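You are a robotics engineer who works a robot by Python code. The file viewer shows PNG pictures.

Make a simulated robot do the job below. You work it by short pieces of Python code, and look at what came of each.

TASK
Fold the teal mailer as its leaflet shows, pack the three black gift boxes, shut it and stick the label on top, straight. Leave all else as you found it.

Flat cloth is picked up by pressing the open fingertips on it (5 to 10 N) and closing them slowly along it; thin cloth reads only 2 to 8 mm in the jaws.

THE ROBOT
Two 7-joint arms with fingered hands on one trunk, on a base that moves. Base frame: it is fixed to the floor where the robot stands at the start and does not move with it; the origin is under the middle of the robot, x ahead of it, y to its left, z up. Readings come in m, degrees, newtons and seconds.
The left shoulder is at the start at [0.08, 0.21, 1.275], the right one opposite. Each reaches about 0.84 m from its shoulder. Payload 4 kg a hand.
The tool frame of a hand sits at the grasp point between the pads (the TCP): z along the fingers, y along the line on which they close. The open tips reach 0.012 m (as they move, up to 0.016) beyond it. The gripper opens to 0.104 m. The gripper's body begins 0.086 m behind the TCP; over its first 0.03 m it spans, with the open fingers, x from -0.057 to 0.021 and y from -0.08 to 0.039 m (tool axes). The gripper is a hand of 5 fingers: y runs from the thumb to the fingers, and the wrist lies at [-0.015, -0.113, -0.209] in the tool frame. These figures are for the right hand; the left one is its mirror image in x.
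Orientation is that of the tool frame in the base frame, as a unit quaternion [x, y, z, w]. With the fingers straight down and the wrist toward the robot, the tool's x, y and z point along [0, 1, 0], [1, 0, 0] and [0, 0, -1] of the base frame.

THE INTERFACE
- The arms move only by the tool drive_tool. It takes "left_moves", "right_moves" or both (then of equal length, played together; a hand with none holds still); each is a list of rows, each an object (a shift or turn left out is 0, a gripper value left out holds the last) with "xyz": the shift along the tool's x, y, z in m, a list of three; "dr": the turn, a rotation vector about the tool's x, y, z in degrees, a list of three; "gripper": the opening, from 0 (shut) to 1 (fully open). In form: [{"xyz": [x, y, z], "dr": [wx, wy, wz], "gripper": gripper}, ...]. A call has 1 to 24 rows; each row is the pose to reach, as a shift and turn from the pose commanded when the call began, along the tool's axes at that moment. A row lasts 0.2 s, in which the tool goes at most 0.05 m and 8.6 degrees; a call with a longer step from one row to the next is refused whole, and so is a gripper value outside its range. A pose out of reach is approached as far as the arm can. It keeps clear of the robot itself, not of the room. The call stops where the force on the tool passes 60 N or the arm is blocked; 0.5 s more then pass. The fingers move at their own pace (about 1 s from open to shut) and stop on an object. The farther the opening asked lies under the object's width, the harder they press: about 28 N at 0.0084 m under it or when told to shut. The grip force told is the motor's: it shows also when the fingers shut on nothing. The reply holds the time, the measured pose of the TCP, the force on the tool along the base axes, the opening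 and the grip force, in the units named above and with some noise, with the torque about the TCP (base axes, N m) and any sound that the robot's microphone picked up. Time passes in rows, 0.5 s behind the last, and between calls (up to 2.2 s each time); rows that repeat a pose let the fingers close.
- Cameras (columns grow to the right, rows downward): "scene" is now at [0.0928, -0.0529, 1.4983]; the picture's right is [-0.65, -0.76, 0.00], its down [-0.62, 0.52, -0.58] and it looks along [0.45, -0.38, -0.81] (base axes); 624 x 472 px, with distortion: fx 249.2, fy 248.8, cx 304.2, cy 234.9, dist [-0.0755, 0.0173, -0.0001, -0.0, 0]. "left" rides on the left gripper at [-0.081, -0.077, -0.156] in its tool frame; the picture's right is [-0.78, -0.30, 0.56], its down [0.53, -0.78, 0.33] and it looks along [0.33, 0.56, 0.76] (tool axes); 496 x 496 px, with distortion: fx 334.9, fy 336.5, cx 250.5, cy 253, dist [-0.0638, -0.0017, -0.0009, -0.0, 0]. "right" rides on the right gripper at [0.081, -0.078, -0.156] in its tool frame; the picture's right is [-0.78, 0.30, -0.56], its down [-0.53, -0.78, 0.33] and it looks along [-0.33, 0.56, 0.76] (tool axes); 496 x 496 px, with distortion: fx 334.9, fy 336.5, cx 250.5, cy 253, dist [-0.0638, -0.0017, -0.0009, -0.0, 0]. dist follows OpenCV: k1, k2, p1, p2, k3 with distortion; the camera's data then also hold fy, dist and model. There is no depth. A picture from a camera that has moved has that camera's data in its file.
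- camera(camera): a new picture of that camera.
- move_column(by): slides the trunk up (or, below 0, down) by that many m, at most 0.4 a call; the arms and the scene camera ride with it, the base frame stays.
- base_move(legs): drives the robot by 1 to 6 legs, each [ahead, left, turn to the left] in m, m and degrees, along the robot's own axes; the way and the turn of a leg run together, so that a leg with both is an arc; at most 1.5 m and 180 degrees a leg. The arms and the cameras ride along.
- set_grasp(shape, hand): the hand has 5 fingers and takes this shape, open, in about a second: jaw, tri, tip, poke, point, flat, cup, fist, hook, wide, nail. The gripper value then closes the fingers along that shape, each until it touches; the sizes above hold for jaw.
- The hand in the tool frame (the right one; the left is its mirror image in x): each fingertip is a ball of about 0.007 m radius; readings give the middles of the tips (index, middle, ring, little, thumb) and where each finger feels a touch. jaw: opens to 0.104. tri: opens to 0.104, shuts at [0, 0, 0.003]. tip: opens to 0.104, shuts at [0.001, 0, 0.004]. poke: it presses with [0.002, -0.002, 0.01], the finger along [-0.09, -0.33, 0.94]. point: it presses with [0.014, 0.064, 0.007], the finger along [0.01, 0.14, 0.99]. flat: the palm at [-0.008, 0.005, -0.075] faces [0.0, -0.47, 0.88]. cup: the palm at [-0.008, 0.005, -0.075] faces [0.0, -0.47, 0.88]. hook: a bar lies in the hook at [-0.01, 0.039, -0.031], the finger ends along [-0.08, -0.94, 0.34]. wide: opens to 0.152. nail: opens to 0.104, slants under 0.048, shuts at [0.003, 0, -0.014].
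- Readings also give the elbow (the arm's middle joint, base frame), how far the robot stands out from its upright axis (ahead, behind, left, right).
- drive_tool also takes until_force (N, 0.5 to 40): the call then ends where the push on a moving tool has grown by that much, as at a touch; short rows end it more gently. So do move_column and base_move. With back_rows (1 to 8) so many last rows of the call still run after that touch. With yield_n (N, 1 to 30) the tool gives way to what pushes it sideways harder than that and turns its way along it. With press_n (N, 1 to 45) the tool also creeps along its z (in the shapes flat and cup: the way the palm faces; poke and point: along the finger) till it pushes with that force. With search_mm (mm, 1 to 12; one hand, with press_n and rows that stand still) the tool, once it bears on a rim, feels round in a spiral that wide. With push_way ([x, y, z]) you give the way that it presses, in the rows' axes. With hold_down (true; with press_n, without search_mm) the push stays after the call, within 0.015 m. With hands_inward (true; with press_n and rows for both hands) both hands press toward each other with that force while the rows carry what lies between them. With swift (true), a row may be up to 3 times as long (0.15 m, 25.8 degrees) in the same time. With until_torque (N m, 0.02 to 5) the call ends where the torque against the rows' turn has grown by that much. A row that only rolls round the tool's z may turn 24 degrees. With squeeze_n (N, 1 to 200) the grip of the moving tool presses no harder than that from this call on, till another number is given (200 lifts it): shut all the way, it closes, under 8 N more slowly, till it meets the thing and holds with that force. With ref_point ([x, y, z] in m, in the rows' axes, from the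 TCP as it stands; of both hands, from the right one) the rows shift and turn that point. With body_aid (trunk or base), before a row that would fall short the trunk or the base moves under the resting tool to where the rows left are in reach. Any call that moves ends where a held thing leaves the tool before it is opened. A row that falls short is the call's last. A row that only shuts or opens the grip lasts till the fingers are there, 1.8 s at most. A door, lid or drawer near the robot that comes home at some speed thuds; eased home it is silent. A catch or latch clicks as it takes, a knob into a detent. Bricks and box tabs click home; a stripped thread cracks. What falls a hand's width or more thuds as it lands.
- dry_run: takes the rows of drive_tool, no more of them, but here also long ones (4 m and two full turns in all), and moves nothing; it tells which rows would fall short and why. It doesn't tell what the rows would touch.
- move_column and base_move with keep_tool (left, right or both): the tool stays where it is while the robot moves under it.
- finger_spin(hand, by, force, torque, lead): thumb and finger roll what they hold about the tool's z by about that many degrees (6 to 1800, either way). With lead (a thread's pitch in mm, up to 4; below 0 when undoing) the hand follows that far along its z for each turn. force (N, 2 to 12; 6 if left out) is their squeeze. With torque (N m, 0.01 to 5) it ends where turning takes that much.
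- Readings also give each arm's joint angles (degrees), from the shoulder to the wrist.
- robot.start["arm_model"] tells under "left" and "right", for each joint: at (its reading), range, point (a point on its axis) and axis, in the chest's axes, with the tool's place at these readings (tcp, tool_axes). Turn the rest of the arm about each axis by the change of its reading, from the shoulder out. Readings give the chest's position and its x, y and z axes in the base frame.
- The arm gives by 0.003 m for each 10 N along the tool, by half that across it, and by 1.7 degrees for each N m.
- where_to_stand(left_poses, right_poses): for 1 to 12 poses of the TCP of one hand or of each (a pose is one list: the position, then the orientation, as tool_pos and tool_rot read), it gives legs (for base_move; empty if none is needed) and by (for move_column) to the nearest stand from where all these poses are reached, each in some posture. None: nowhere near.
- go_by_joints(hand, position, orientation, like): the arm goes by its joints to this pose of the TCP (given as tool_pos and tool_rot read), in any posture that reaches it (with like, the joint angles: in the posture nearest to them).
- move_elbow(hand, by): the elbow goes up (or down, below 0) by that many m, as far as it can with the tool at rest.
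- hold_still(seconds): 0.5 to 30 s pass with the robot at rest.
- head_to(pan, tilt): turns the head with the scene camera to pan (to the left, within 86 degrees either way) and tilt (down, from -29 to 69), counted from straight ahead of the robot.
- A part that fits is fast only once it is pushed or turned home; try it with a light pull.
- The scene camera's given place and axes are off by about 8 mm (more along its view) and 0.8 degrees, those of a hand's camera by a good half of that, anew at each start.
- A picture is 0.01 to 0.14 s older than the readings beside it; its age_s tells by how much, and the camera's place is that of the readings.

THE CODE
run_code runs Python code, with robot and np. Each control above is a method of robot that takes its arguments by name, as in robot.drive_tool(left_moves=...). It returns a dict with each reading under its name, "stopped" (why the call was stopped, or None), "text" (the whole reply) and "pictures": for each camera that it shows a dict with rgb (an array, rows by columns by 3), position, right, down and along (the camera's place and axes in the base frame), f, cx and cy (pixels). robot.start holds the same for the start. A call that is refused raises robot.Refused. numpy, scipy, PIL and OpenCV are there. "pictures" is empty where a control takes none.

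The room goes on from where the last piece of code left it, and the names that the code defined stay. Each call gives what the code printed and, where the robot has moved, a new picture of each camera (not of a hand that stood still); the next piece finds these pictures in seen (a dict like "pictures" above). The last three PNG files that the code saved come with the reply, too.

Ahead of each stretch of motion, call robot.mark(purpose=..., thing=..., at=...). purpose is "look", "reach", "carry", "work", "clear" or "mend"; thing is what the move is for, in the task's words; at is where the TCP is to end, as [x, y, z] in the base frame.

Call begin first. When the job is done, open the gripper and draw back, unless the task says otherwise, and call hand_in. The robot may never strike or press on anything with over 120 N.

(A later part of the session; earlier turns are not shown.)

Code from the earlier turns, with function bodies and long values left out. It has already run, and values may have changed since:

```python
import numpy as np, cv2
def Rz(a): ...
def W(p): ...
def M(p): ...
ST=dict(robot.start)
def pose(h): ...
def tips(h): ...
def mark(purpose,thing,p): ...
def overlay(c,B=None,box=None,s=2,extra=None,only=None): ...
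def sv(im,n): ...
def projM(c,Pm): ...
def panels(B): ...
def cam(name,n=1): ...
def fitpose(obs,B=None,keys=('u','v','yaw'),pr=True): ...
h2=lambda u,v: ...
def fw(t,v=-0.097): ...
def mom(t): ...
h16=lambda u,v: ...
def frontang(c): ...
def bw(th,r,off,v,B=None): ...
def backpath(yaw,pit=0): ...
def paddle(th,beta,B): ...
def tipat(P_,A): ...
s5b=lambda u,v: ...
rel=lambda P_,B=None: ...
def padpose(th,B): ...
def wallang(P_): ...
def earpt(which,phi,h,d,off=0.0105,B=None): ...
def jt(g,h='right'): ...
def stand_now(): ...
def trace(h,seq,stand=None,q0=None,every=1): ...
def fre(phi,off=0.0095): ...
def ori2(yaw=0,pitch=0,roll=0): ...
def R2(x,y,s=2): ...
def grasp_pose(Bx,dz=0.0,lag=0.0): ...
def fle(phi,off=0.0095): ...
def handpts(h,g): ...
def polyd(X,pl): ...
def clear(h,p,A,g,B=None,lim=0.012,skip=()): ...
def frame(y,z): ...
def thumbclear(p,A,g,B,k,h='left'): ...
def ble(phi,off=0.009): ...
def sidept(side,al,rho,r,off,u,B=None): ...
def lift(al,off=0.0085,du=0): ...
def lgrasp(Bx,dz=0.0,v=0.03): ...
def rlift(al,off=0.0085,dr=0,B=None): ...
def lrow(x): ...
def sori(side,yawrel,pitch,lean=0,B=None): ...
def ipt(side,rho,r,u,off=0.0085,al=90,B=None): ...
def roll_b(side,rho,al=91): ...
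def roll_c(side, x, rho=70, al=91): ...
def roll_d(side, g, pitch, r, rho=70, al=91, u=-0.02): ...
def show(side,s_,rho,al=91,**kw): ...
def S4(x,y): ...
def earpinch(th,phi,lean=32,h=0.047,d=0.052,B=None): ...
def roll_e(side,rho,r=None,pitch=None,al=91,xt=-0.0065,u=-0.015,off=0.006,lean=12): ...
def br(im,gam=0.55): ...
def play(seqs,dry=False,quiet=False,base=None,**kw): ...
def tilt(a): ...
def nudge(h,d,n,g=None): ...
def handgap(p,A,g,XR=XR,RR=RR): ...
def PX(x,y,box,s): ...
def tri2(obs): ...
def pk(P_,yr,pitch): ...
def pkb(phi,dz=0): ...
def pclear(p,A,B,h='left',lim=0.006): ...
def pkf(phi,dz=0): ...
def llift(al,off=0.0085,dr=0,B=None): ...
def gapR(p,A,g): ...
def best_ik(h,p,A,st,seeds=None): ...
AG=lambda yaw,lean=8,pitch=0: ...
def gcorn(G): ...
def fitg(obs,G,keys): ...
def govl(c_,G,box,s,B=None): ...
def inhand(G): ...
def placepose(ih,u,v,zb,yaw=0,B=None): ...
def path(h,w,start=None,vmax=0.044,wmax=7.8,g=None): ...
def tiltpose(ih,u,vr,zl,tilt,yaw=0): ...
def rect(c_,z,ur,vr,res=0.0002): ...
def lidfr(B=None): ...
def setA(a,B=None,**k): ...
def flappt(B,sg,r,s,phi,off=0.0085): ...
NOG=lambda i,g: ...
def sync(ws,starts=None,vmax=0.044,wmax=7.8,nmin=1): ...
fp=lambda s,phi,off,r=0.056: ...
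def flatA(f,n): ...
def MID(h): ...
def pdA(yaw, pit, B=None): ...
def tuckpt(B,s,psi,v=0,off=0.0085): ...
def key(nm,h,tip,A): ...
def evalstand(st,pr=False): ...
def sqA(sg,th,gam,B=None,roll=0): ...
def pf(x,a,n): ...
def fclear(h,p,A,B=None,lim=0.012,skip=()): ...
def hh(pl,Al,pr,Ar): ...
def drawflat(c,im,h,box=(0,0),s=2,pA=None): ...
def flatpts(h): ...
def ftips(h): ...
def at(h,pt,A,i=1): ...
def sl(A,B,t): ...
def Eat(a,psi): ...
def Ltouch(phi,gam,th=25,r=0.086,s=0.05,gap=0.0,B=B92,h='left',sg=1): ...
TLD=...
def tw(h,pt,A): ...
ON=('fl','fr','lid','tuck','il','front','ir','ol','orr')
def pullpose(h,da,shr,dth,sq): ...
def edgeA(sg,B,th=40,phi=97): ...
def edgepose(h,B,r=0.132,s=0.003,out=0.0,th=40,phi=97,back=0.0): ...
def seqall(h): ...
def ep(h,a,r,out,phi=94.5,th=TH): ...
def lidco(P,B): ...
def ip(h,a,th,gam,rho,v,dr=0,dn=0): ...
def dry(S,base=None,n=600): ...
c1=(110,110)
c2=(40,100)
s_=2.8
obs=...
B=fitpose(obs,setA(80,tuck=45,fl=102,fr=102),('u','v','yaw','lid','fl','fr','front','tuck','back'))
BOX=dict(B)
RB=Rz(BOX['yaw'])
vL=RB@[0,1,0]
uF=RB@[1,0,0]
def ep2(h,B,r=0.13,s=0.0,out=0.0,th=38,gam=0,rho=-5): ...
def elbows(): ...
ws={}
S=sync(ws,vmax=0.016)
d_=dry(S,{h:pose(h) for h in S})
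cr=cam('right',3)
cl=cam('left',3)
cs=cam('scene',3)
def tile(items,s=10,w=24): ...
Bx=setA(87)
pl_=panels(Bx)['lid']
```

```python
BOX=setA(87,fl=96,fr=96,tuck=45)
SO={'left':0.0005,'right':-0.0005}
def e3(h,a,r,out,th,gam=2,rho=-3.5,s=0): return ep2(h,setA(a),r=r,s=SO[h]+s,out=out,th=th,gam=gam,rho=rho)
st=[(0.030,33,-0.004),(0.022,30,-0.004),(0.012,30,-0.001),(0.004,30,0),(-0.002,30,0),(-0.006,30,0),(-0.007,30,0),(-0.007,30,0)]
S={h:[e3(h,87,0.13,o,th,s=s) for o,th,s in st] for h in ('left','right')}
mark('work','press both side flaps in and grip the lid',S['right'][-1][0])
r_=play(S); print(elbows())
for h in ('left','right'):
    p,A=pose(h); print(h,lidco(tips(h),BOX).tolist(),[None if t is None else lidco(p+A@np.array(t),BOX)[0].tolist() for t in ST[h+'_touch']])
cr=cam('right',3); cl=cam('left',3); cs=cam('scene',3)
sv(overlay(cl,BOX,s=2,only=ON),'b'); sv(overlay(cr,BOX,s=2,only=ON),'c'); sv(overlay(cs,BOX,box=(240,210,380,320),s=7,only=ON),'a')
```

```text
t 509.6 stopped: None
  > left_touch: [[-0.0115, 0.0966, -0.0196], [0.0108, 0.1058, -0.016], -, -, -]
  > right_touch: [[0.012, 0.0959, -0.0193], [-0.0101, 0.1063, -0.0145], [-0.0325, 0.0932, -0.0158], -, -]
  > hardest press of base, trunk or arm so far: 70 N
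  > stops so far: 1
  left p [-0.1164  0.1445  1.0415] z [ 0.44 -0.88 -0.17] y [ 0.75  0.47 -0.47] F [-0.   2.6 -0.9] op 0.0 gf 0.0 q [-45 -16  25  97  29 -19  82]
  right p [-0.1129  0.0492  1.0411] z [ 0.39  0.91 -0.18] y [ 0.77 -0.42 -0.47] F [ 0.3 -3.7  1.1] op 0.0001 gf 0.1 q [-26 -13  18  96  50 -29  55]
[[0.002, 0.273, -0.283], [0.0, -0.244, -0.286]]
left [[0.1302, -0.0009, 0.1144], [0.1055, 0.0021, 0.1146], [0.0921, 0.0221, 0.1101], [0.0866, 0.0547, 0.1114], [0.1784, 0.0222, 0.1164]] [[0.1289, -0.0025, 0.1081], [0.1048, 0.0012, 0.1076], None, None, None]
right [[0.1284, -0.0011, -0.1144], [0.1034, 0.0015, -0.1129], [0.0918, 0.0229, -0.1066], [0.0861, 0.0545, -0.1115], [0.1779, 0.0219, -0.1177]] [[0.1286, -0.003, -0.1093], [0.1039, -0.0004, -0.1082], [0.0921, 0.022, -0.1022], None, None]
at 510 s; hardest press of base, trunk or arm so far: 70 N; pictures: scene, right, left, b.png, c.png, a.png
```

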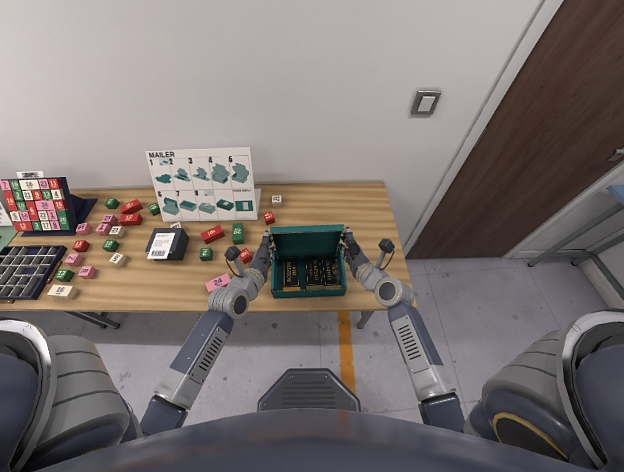

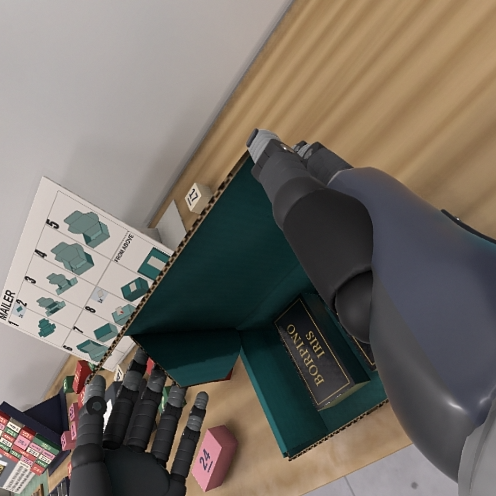

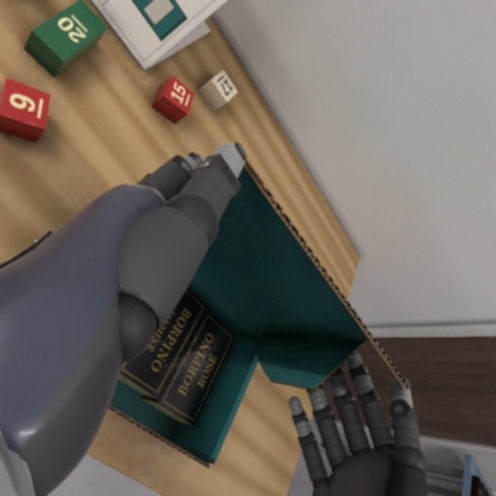

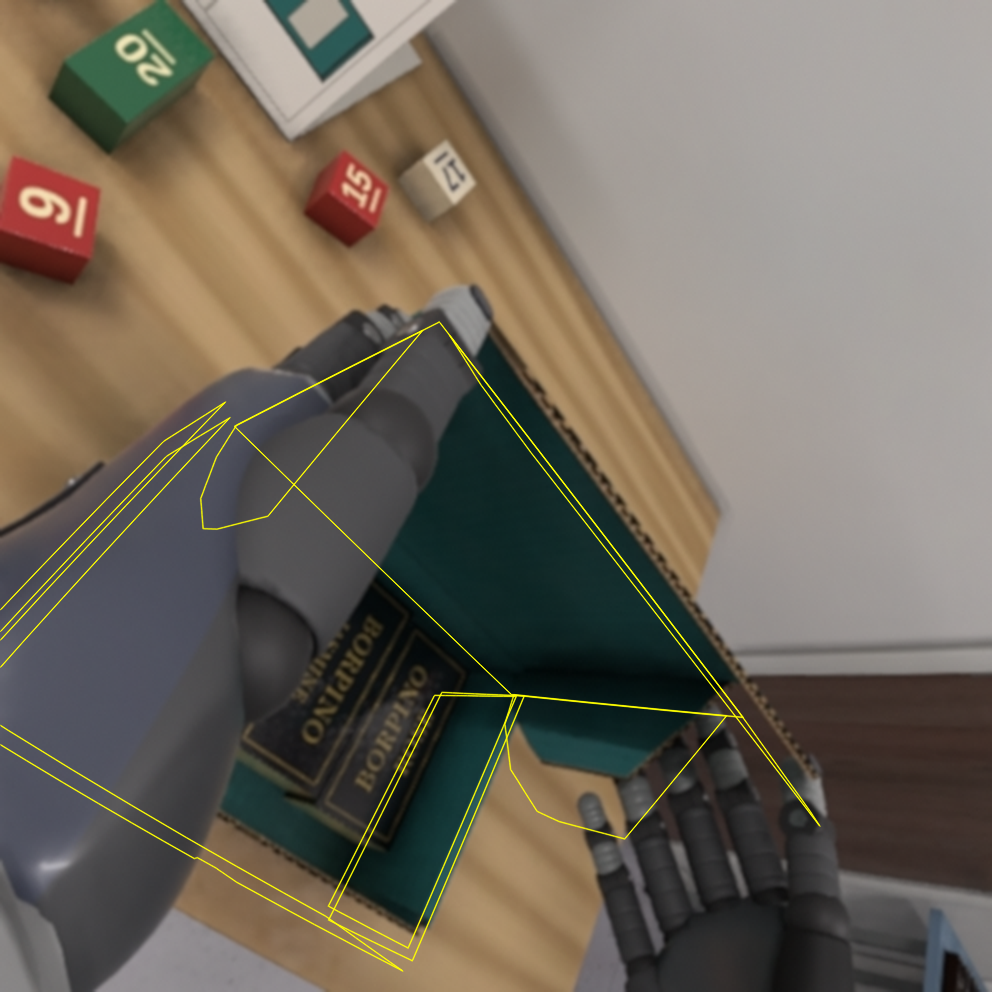

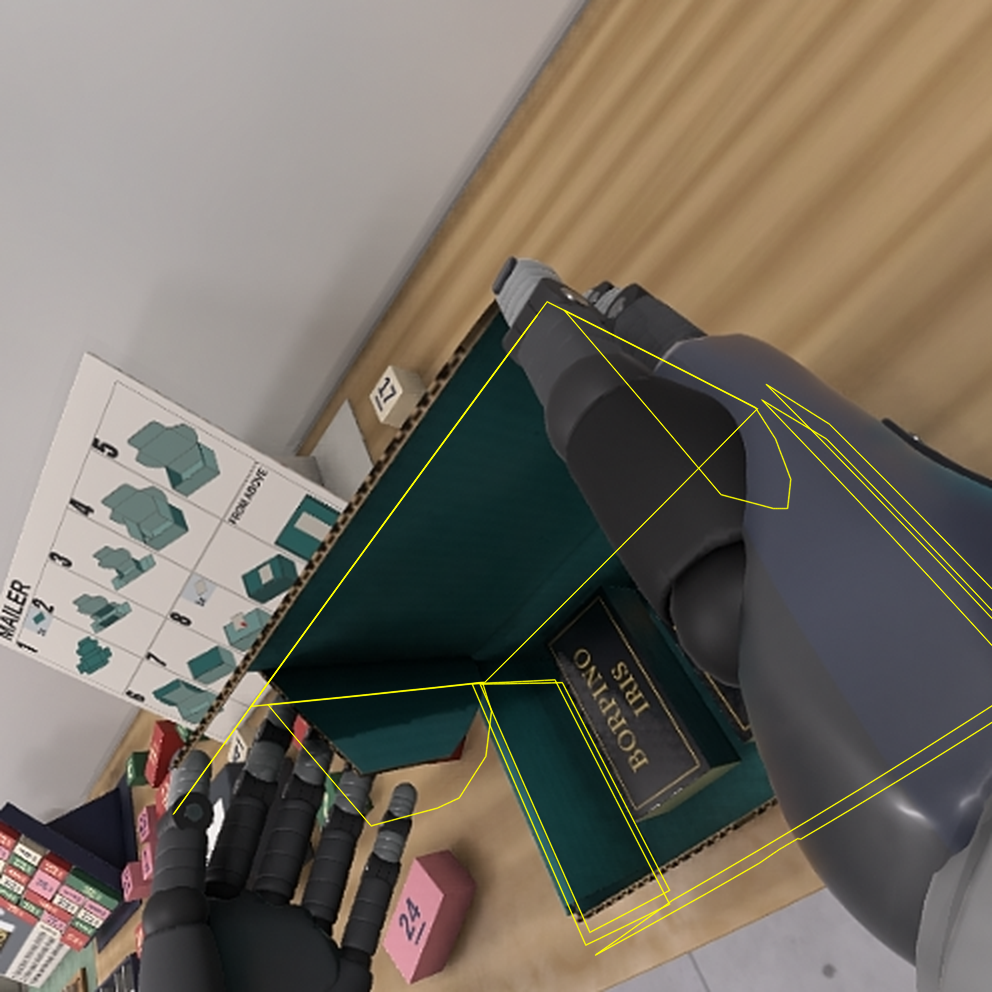

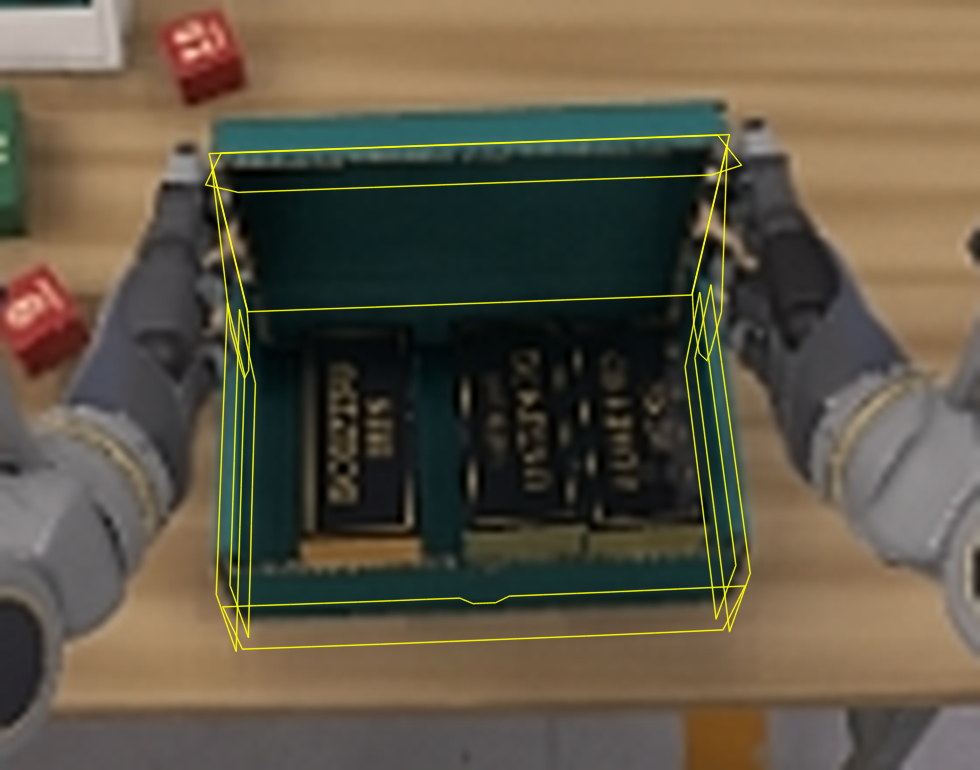

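```python
sv(overlay(cl,None,box=(100,130,440,480),s=2.8),'b'); sv(overlay(cr,None,box=(60,130,400,480),s=2.8),'c')
```

```text
at 510 s; hardest press of base, trunk or arm so far: 70 N; pictures: b.png, c.png
```

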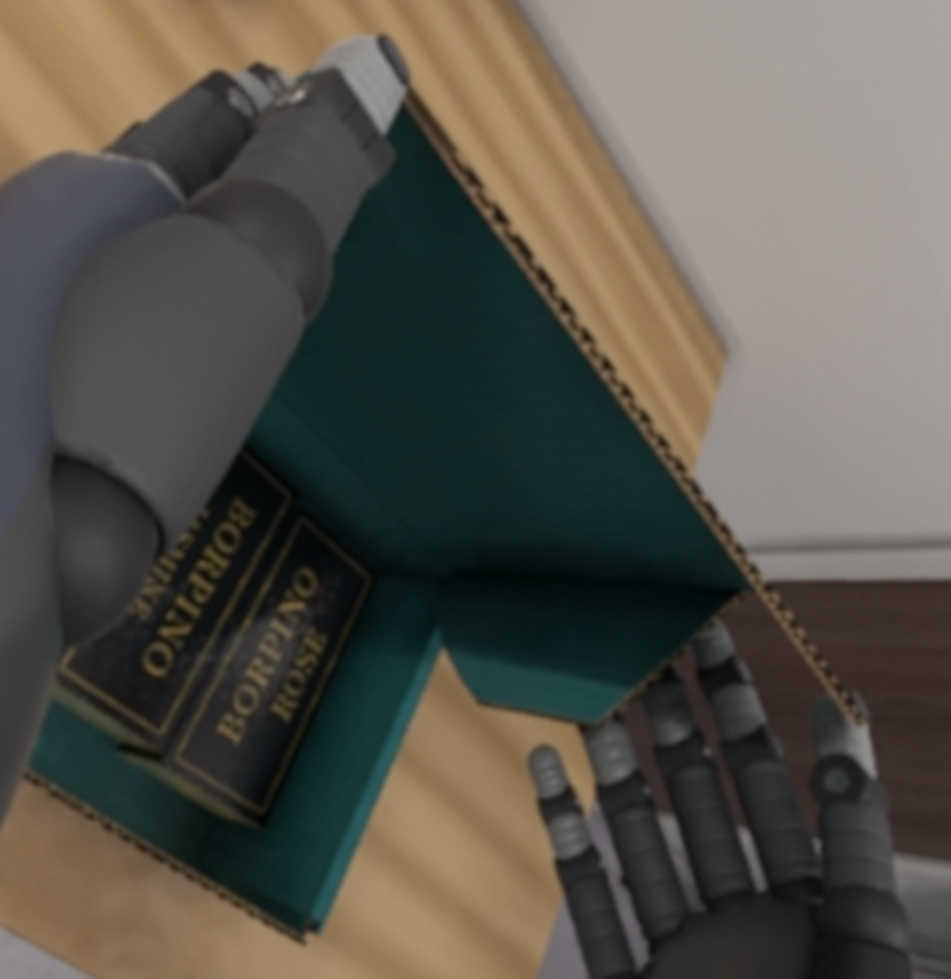

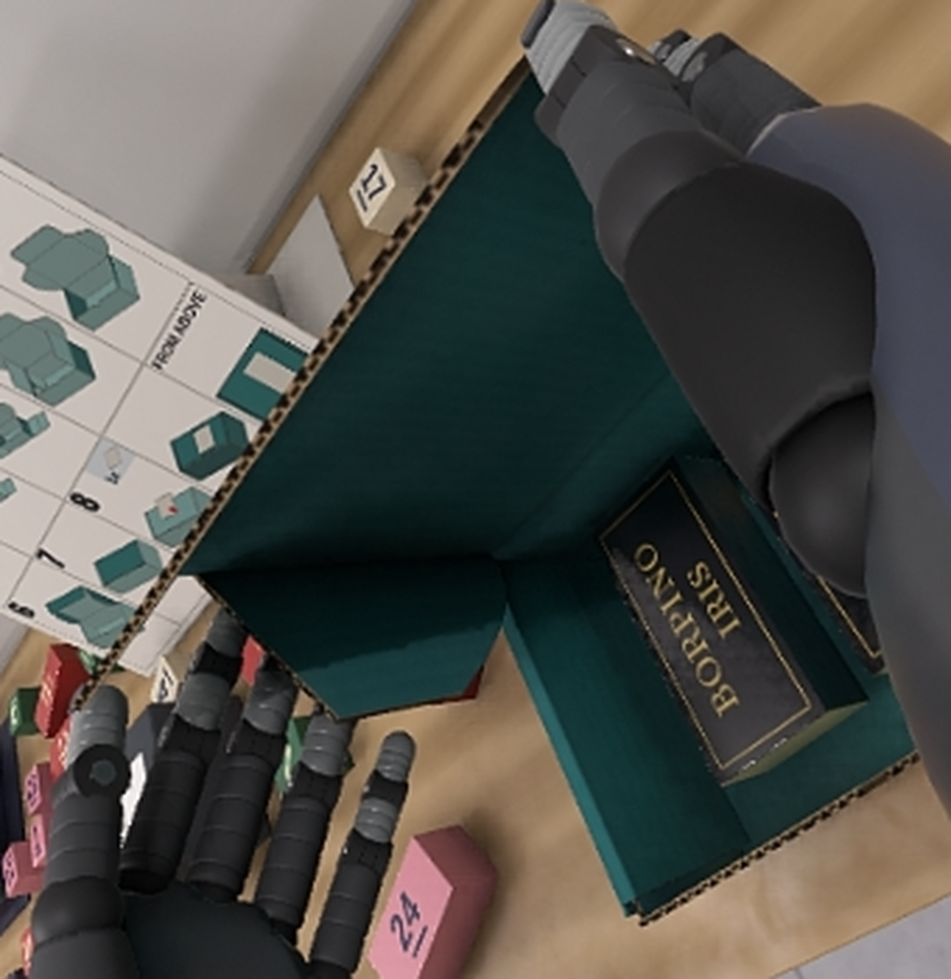

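```python
c1=(100,130); c2=(60,130); s_=2.8
obs=[(cl,PX(745,592,c1,s_),'fr',6),(cl,PX(600,722,c1,s_),'fr',5),(cl,PX(305,940,c1,s_),'front',7),(cl,PX(322,931,c1,s_),'orr',3),(cl,PX(447,574,c1,s_),'lid',0),(cl,PX(862,722,c1,s_),'tuck',4),
(cr,PX(197,576,c2,s_),'fl',6),(cr,PX(335,720,c2,s_),'fl',5),(cr,PX(642,922,c2,s_),'front',2),(cr,PX(625,914,c2,s_),'ol',3),(cr,PX(495,556,c2,s_),'lid',1)]
B=fitpose(obs,setA(88,dict(BOX,u=BOX['u']+0.02),tuck=45,fl=102,fr=102),('u','v','yaw','lid','fl','fr','tuck','back'))
print(180-B['back']-B['lid'], np.round(lidfr(B)[0],4))
B2=fitpose(obs,dict(B,pitch=0,back=BOX['back']),('u','v','yaw','lid','fl','fr','tuck','pitch','z'))
for h in ('left','right'): print(h,lidco(tips(h),B).tolist())
sv(overlay(cl,B,s=2,only=ON),'b'); sv(overlay(cr,B,s=2,only=ON),'c'); sv(overlay(cs,B,box=(240,210,380,320),s=7,only=ON),'a')
```

```text
{'u': np.float64(-0.0935), 'v': np.float64(0.0992), 'yaw': np.float64(1.8159), 'lid': np.float64(-2.56), 'fl': np.float64(102.2213), 'fr': np.float64(107.1505), 'tuck': np.float64(49.7925), 'back': np.float64(94.1486)} res [ 0.8 -3.1 -0.7  0.3 -0.1  0.6 -1.6 -0.9  0.5 -0.1  0.3  0.5 -1.2 -1.4
  0.8  0.4 -0.2  0.2  1.3 -1.6  0.1  1.3]
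88.41140505034734 [-0.0229  0.1015  0.8807]
{'u': np.float64(-0.0947), 'v': np.float64(0.099), 'yaw': np.float64(1.759), 'lid': np.float64(-0.7188), 'fl': np.float64(101.2671), 'fr': np.float64(106.7315), 'tuck': np.float64(49.2316), 'pitch': np.float64(0.6359), 'z': np.float64(0.8027)} res [ 0.5 -3.  -1.1  0.4  0.5  1.4 -1.  -0.2  0.6 -0.6  0.1  0.2 -0.7 -1.9
  1.   0.5 -0.7  0.6  0.7 -1.2  0.1  0.5]
left [[0.1307, 0.019, 0.1135], [0.106, 0.0213, 0.1138], [0.0921, 0.041, 0.1093], [0.0858, 0.0734, 0.1106], [0.1784, 0.0432, 0.1155]]
right [[0.1289, 0.019, -0.1153], [0.1039, 0.021, -0.1138], [0.0918, 0.0421, -0.1075], [0.0852, 0.0735, -0.1123], [0.1779, 0.0432, -0.1185]]
at 510 s; hardest press of base, trunk or arm so far: 70 N; pictures: b.png, c.png, a.png
```

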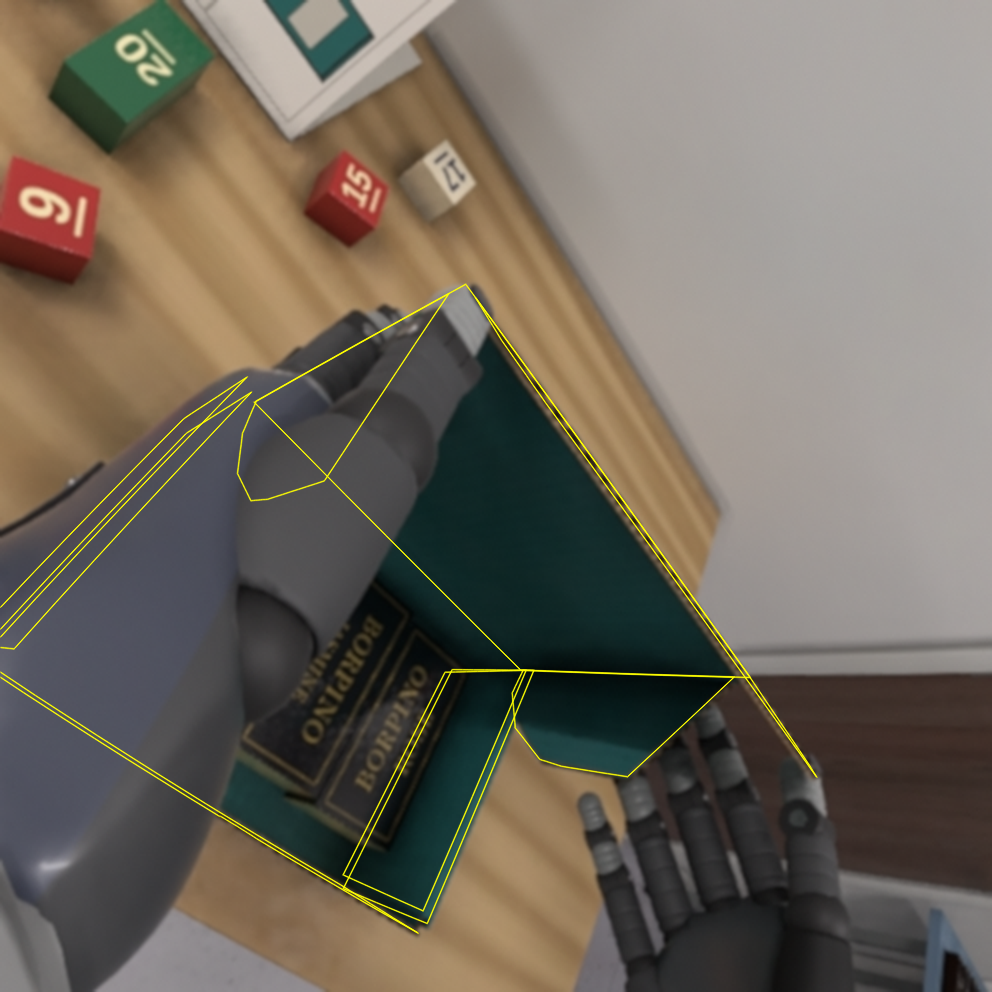

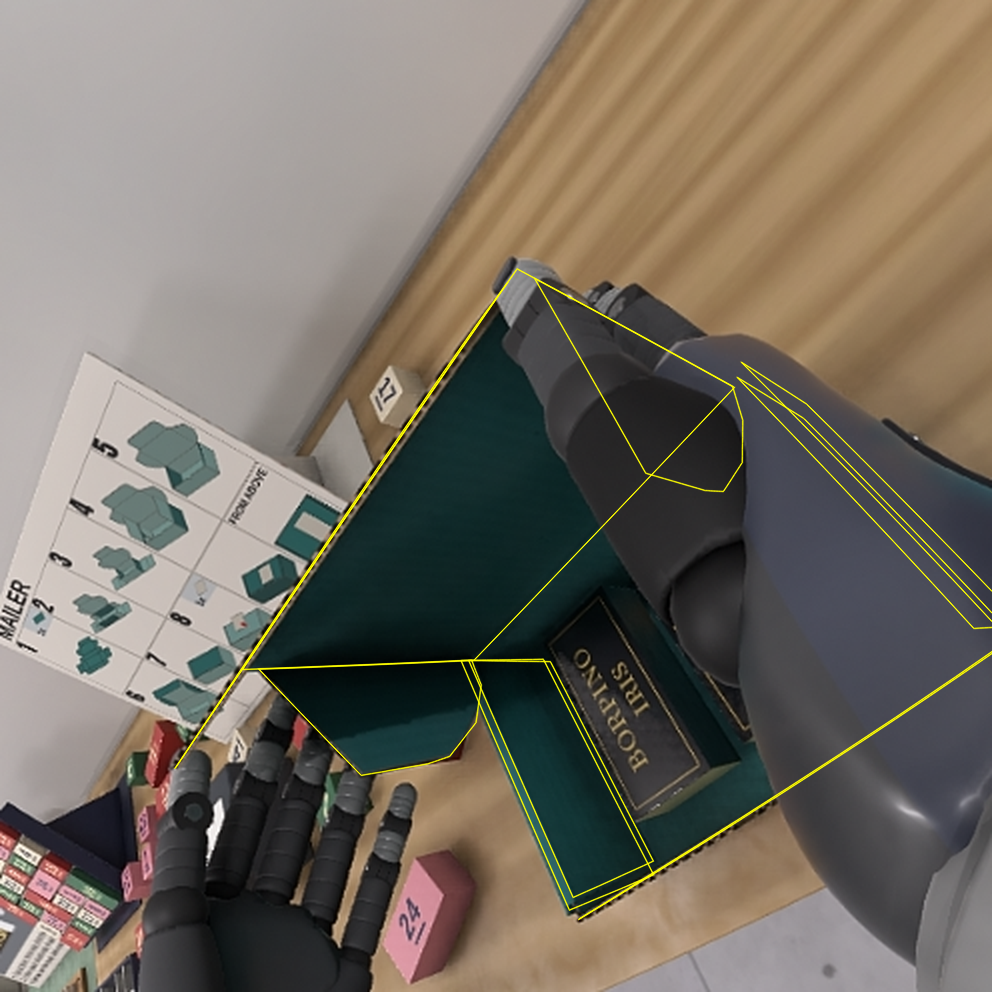

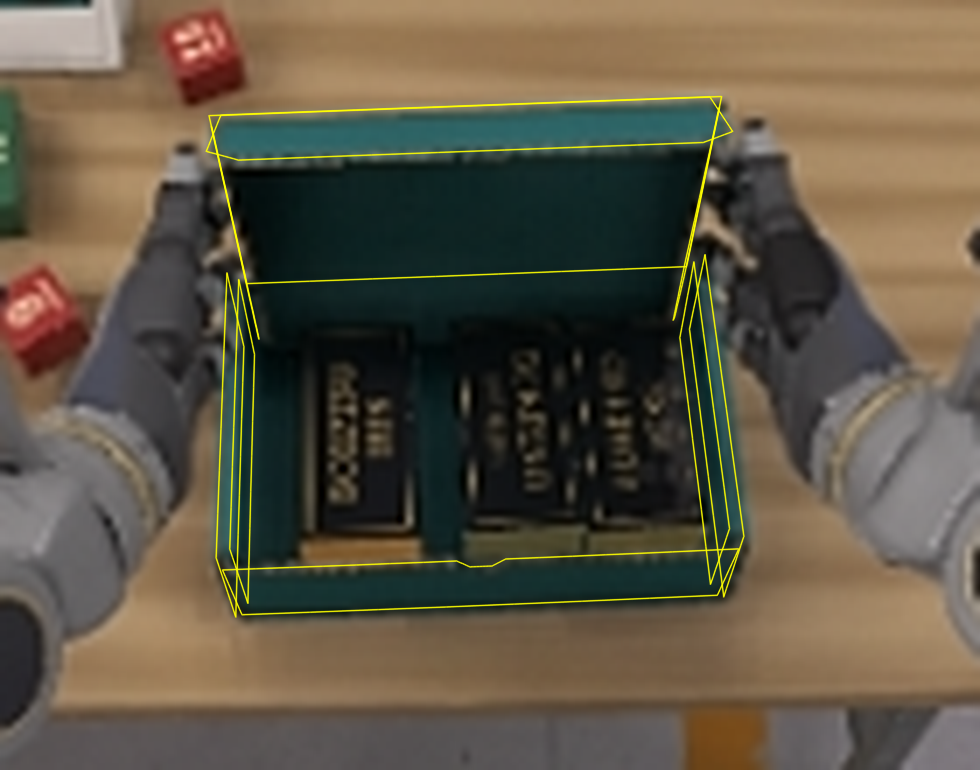

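```python
BOX=dict(B); RB=Rz(BOX['yaw']); vL=RB@[0,1,0]; uF=RB@[1,0,0]; SO={'left':0,'right':0}
st=[(0.008,30,0.019),(0.026,29,0.017),(0.042,28,0.014),(0.051,27,0.004),(0.050,27,-0.009)]
S={h:[e3(h,88,0.13,o,th,s=s) for o,th,s in st] for h in ('left','right')}
print([fclear('right',p,A,setA(88,fr=60),0.008) for p,A,_ in S['right']])
mark('mend','lid: take it by its side edges again',S['right'][-1][0])
r_=play(S); print(elbows())
cr=cam('right',3); cl=cam('left',3); cs=cam('scene',3)
Bx=setA(88,fl=60,fr=60); pl_=panels(Bx)['lid']
sv(overlay(cl,Bx,s=2,only=ON),'b'); sv(overlay(cr,Bx,s=2,only=ON),'c')
cc=lambda c,X: tuple(np.round(projM(c,X)[0]).astype(int).tolist())
sv(br(tile([(cl,cc(cl,pl_[2]),pl_[2:3]),(cr,cc(cr,pl_[2]),pl_[2:3]),(cr,cc(cr,pl_[3]),pl_[3:4]),(cl,cc(cl,pl_[3]),pl_[3:4])]),0.7),'a')
```

```text
[{'fr': ('idx_t', -7)}, {'fr': ('ring_t', -9)}, {'fr': ('lit_t', 2)}, {'fr': ('lit_t', 7)}, {}]
t 511.7 stopped: None
  > hardest press of base, trunk or arm so far: 70 N
  > stops so far: 1
  left p [-0.0928  0.2016  1.0374] z [ 0.44 -0.89 -0.15] y [ 0.77  0.45 -0.44] F [ 0.3 -0.1  0. ] op 0.0962 gf 0.1 q [-70 -22  52  92  60 -16  61]
  right p [-0.0847 -0.0012  1.0386] z [ 0.38  0.91 -0.15] y [ 0.8  -0.41 -0.44] F [ 0.2 -0.8  0.8] op 0.0001 gf 0.1 q [-24  -8  29  89  67 -38  33]
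[[0.023, 0.321, -0.274], [0.02, -0.227, -0.295]]
at 512 s; hardest press of base, trunk or arm so far: 70 N; pictures: scene, right, left, b.png, c.png, a.png
```

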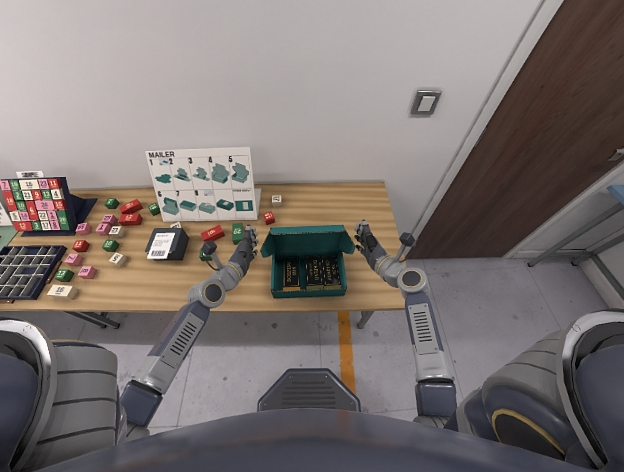

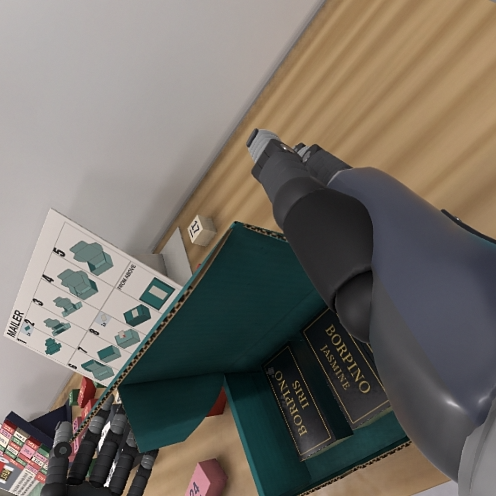

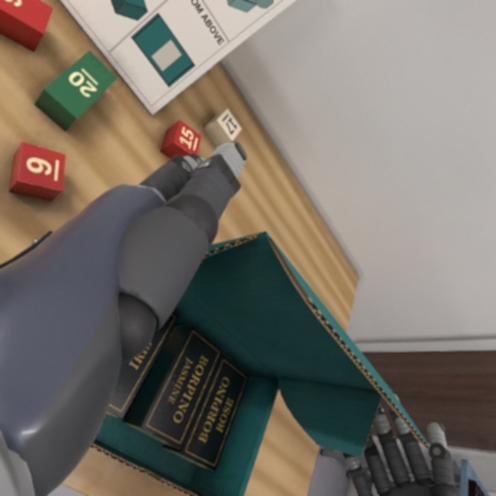

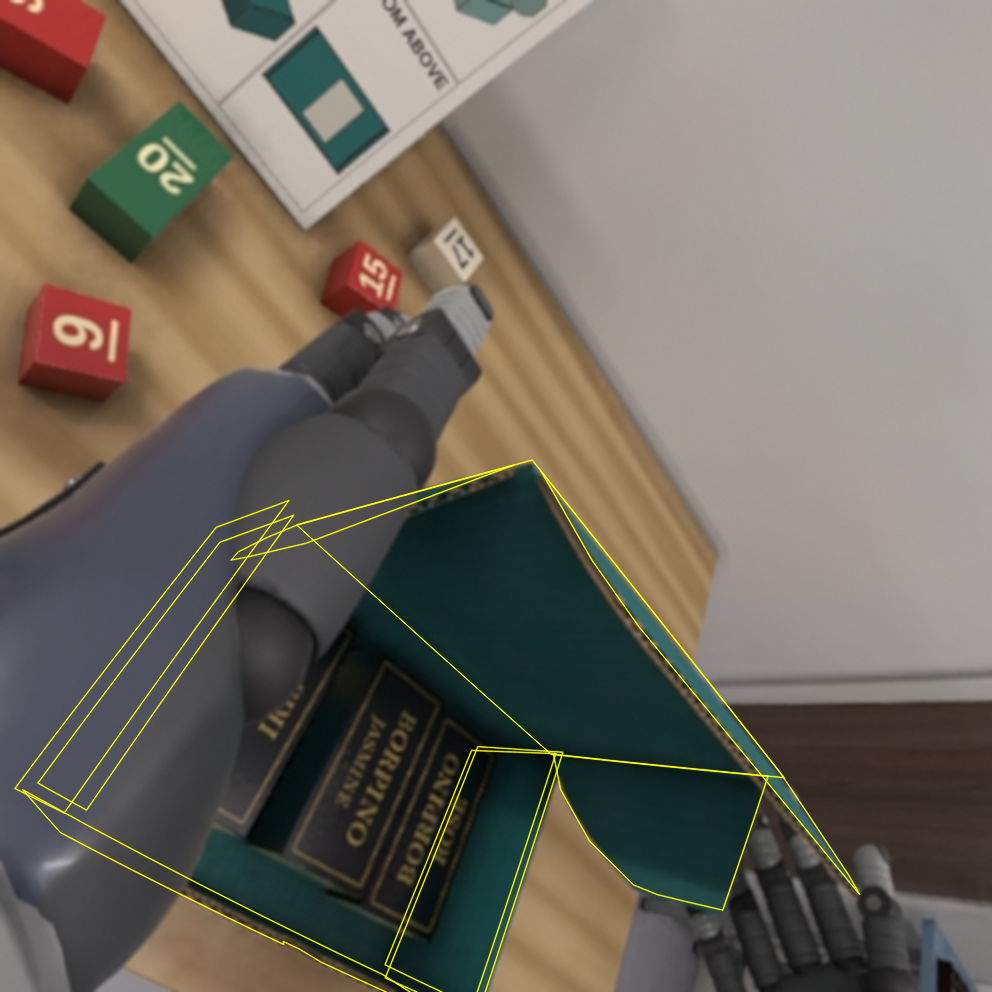

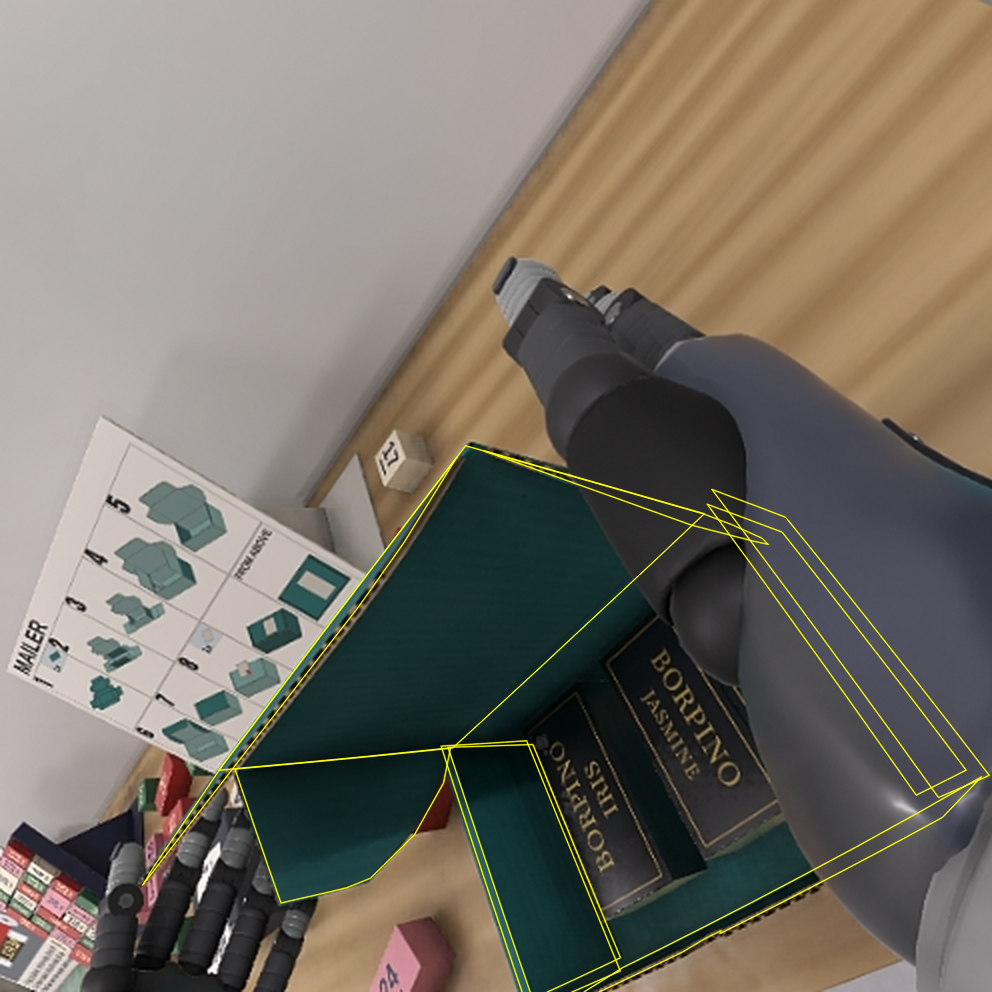

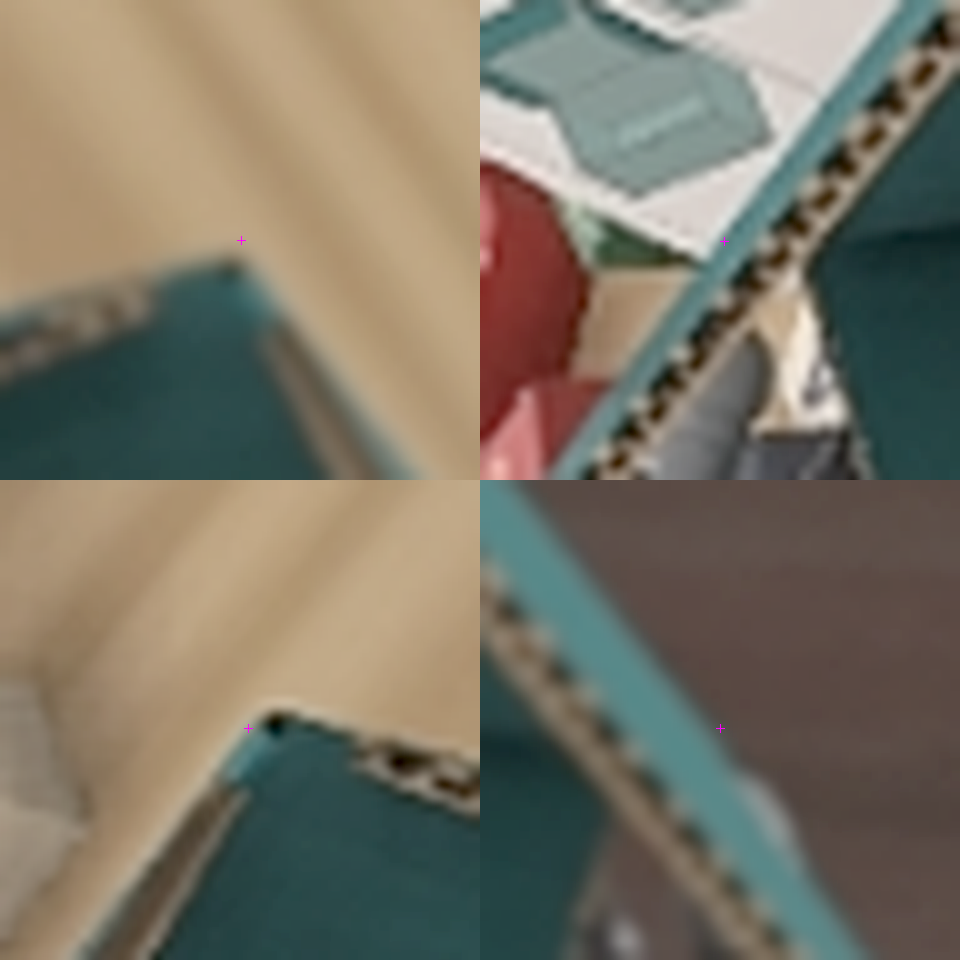

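```python
BOX=setA(88,dict(BOX,v=BOX['v']-0.0012),fl=96,fr=96)
st=[(0.040,27,-0.009),(0.030,27,-0.0055),(0.020,27,-0.0025),(0.011,27,-0.001),(0.003,28,-0.001),(-0.003,29,-0.001),(-0.007,30,-0.001),(-0.007,30,-0.001)]
S={h:[e3(h,88,0.13,o,th,s=s) for o,th,s in st] for h in ('left','right')}
mark('work','press both side flaps in and grip the lid',S['right'][-1][0])
r_=play(S); print(elbows())
def state(B):
    for h in ('left','right'):
        p,A=pose(h); print(h,lidco(tips(h),B).tolist(),[None if t is None else lidco(p+A@np.array(t),B)[0].tolist() for t in ST[h+'_touch']])
state(BOX)
cr=cam('right',3); cl=cam('left',3); cs=cam('scene',3)
sv(overlay(cl,BOX,s=2,only=ON),'b'); sv(overlay(cr,BOX,s=2,only=ON),'c'); sv(overlay(cs,BOX,box=(240,210,380,320),s=7,only=ON),'a')
```

```text
t 513.8 stopped: None
  > left_touch: [[-0.0106, 0.0944, -0.0206], [0.0112, 0.1055, -0.0171], [0.0329, 0.0973, -0.0209], -, -]
  > right_touch: [[0.0102, 0.0937, -0.0217], [-0.0114, 0.1066, -0.0163], [-0.0338, 0.0974, -0.0208], -, -]
  > hardest press of base, trunk or arm so far: 70 N
  > stops so far: 1
  left p [-0.0963  0.1489  1.0411] z [ 0.45 -0.87 -0.18] y [ 0.74  0.48 -0.47] F [0.1 6.3 0.5] op 0.0 gf 0.1 q [-50 -13  32  95  30 -21  81]
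  right p [-0.0948  0.0466  1.0397] z [ 0.39  0.9  -0.18] y [ 0.77 -0.43 -0.47] F [ 0.7 -5.1 -0.9] op 0.0001 gf 0.1 q [-26  -9  19  94  50 -30  54]
[[0.016, 0.265, -0.285], [0.015, -0.234, -0.294]]
left [[0.1303, -0.0013, 0.1191], [0.1051, 0.0019, 0.1193], [0.0909, 0.0212, 0.1175], [0.0858, 0.0534, 0.1165], [0.1781, 0.0221, 0.1207]] [[0.1293, -0.0008, 0.1129], [0.1047, 0.0011, 0.1135], [0.0911, 0.0202, 0.1119], None, None]
right [[0.1284, 0.0004, -0.1183], [0.1035, 0.0033, -0.1189], [0.0897, 0.0225, -0.1174], [0.0841, 0.0553, -0.1146], [0.1767, 0.0241, -0.1205]] [[0.1278, 0.0019, -0.1134], [0.1021, 0.0016, -0.1132], [0.0886, 0.0221, -0.1117], None, None]
at 514 s; hardest press of base, trunk or arm so far: 70 N; pictures: scene, right, left, b.png, c.png, a.png
```

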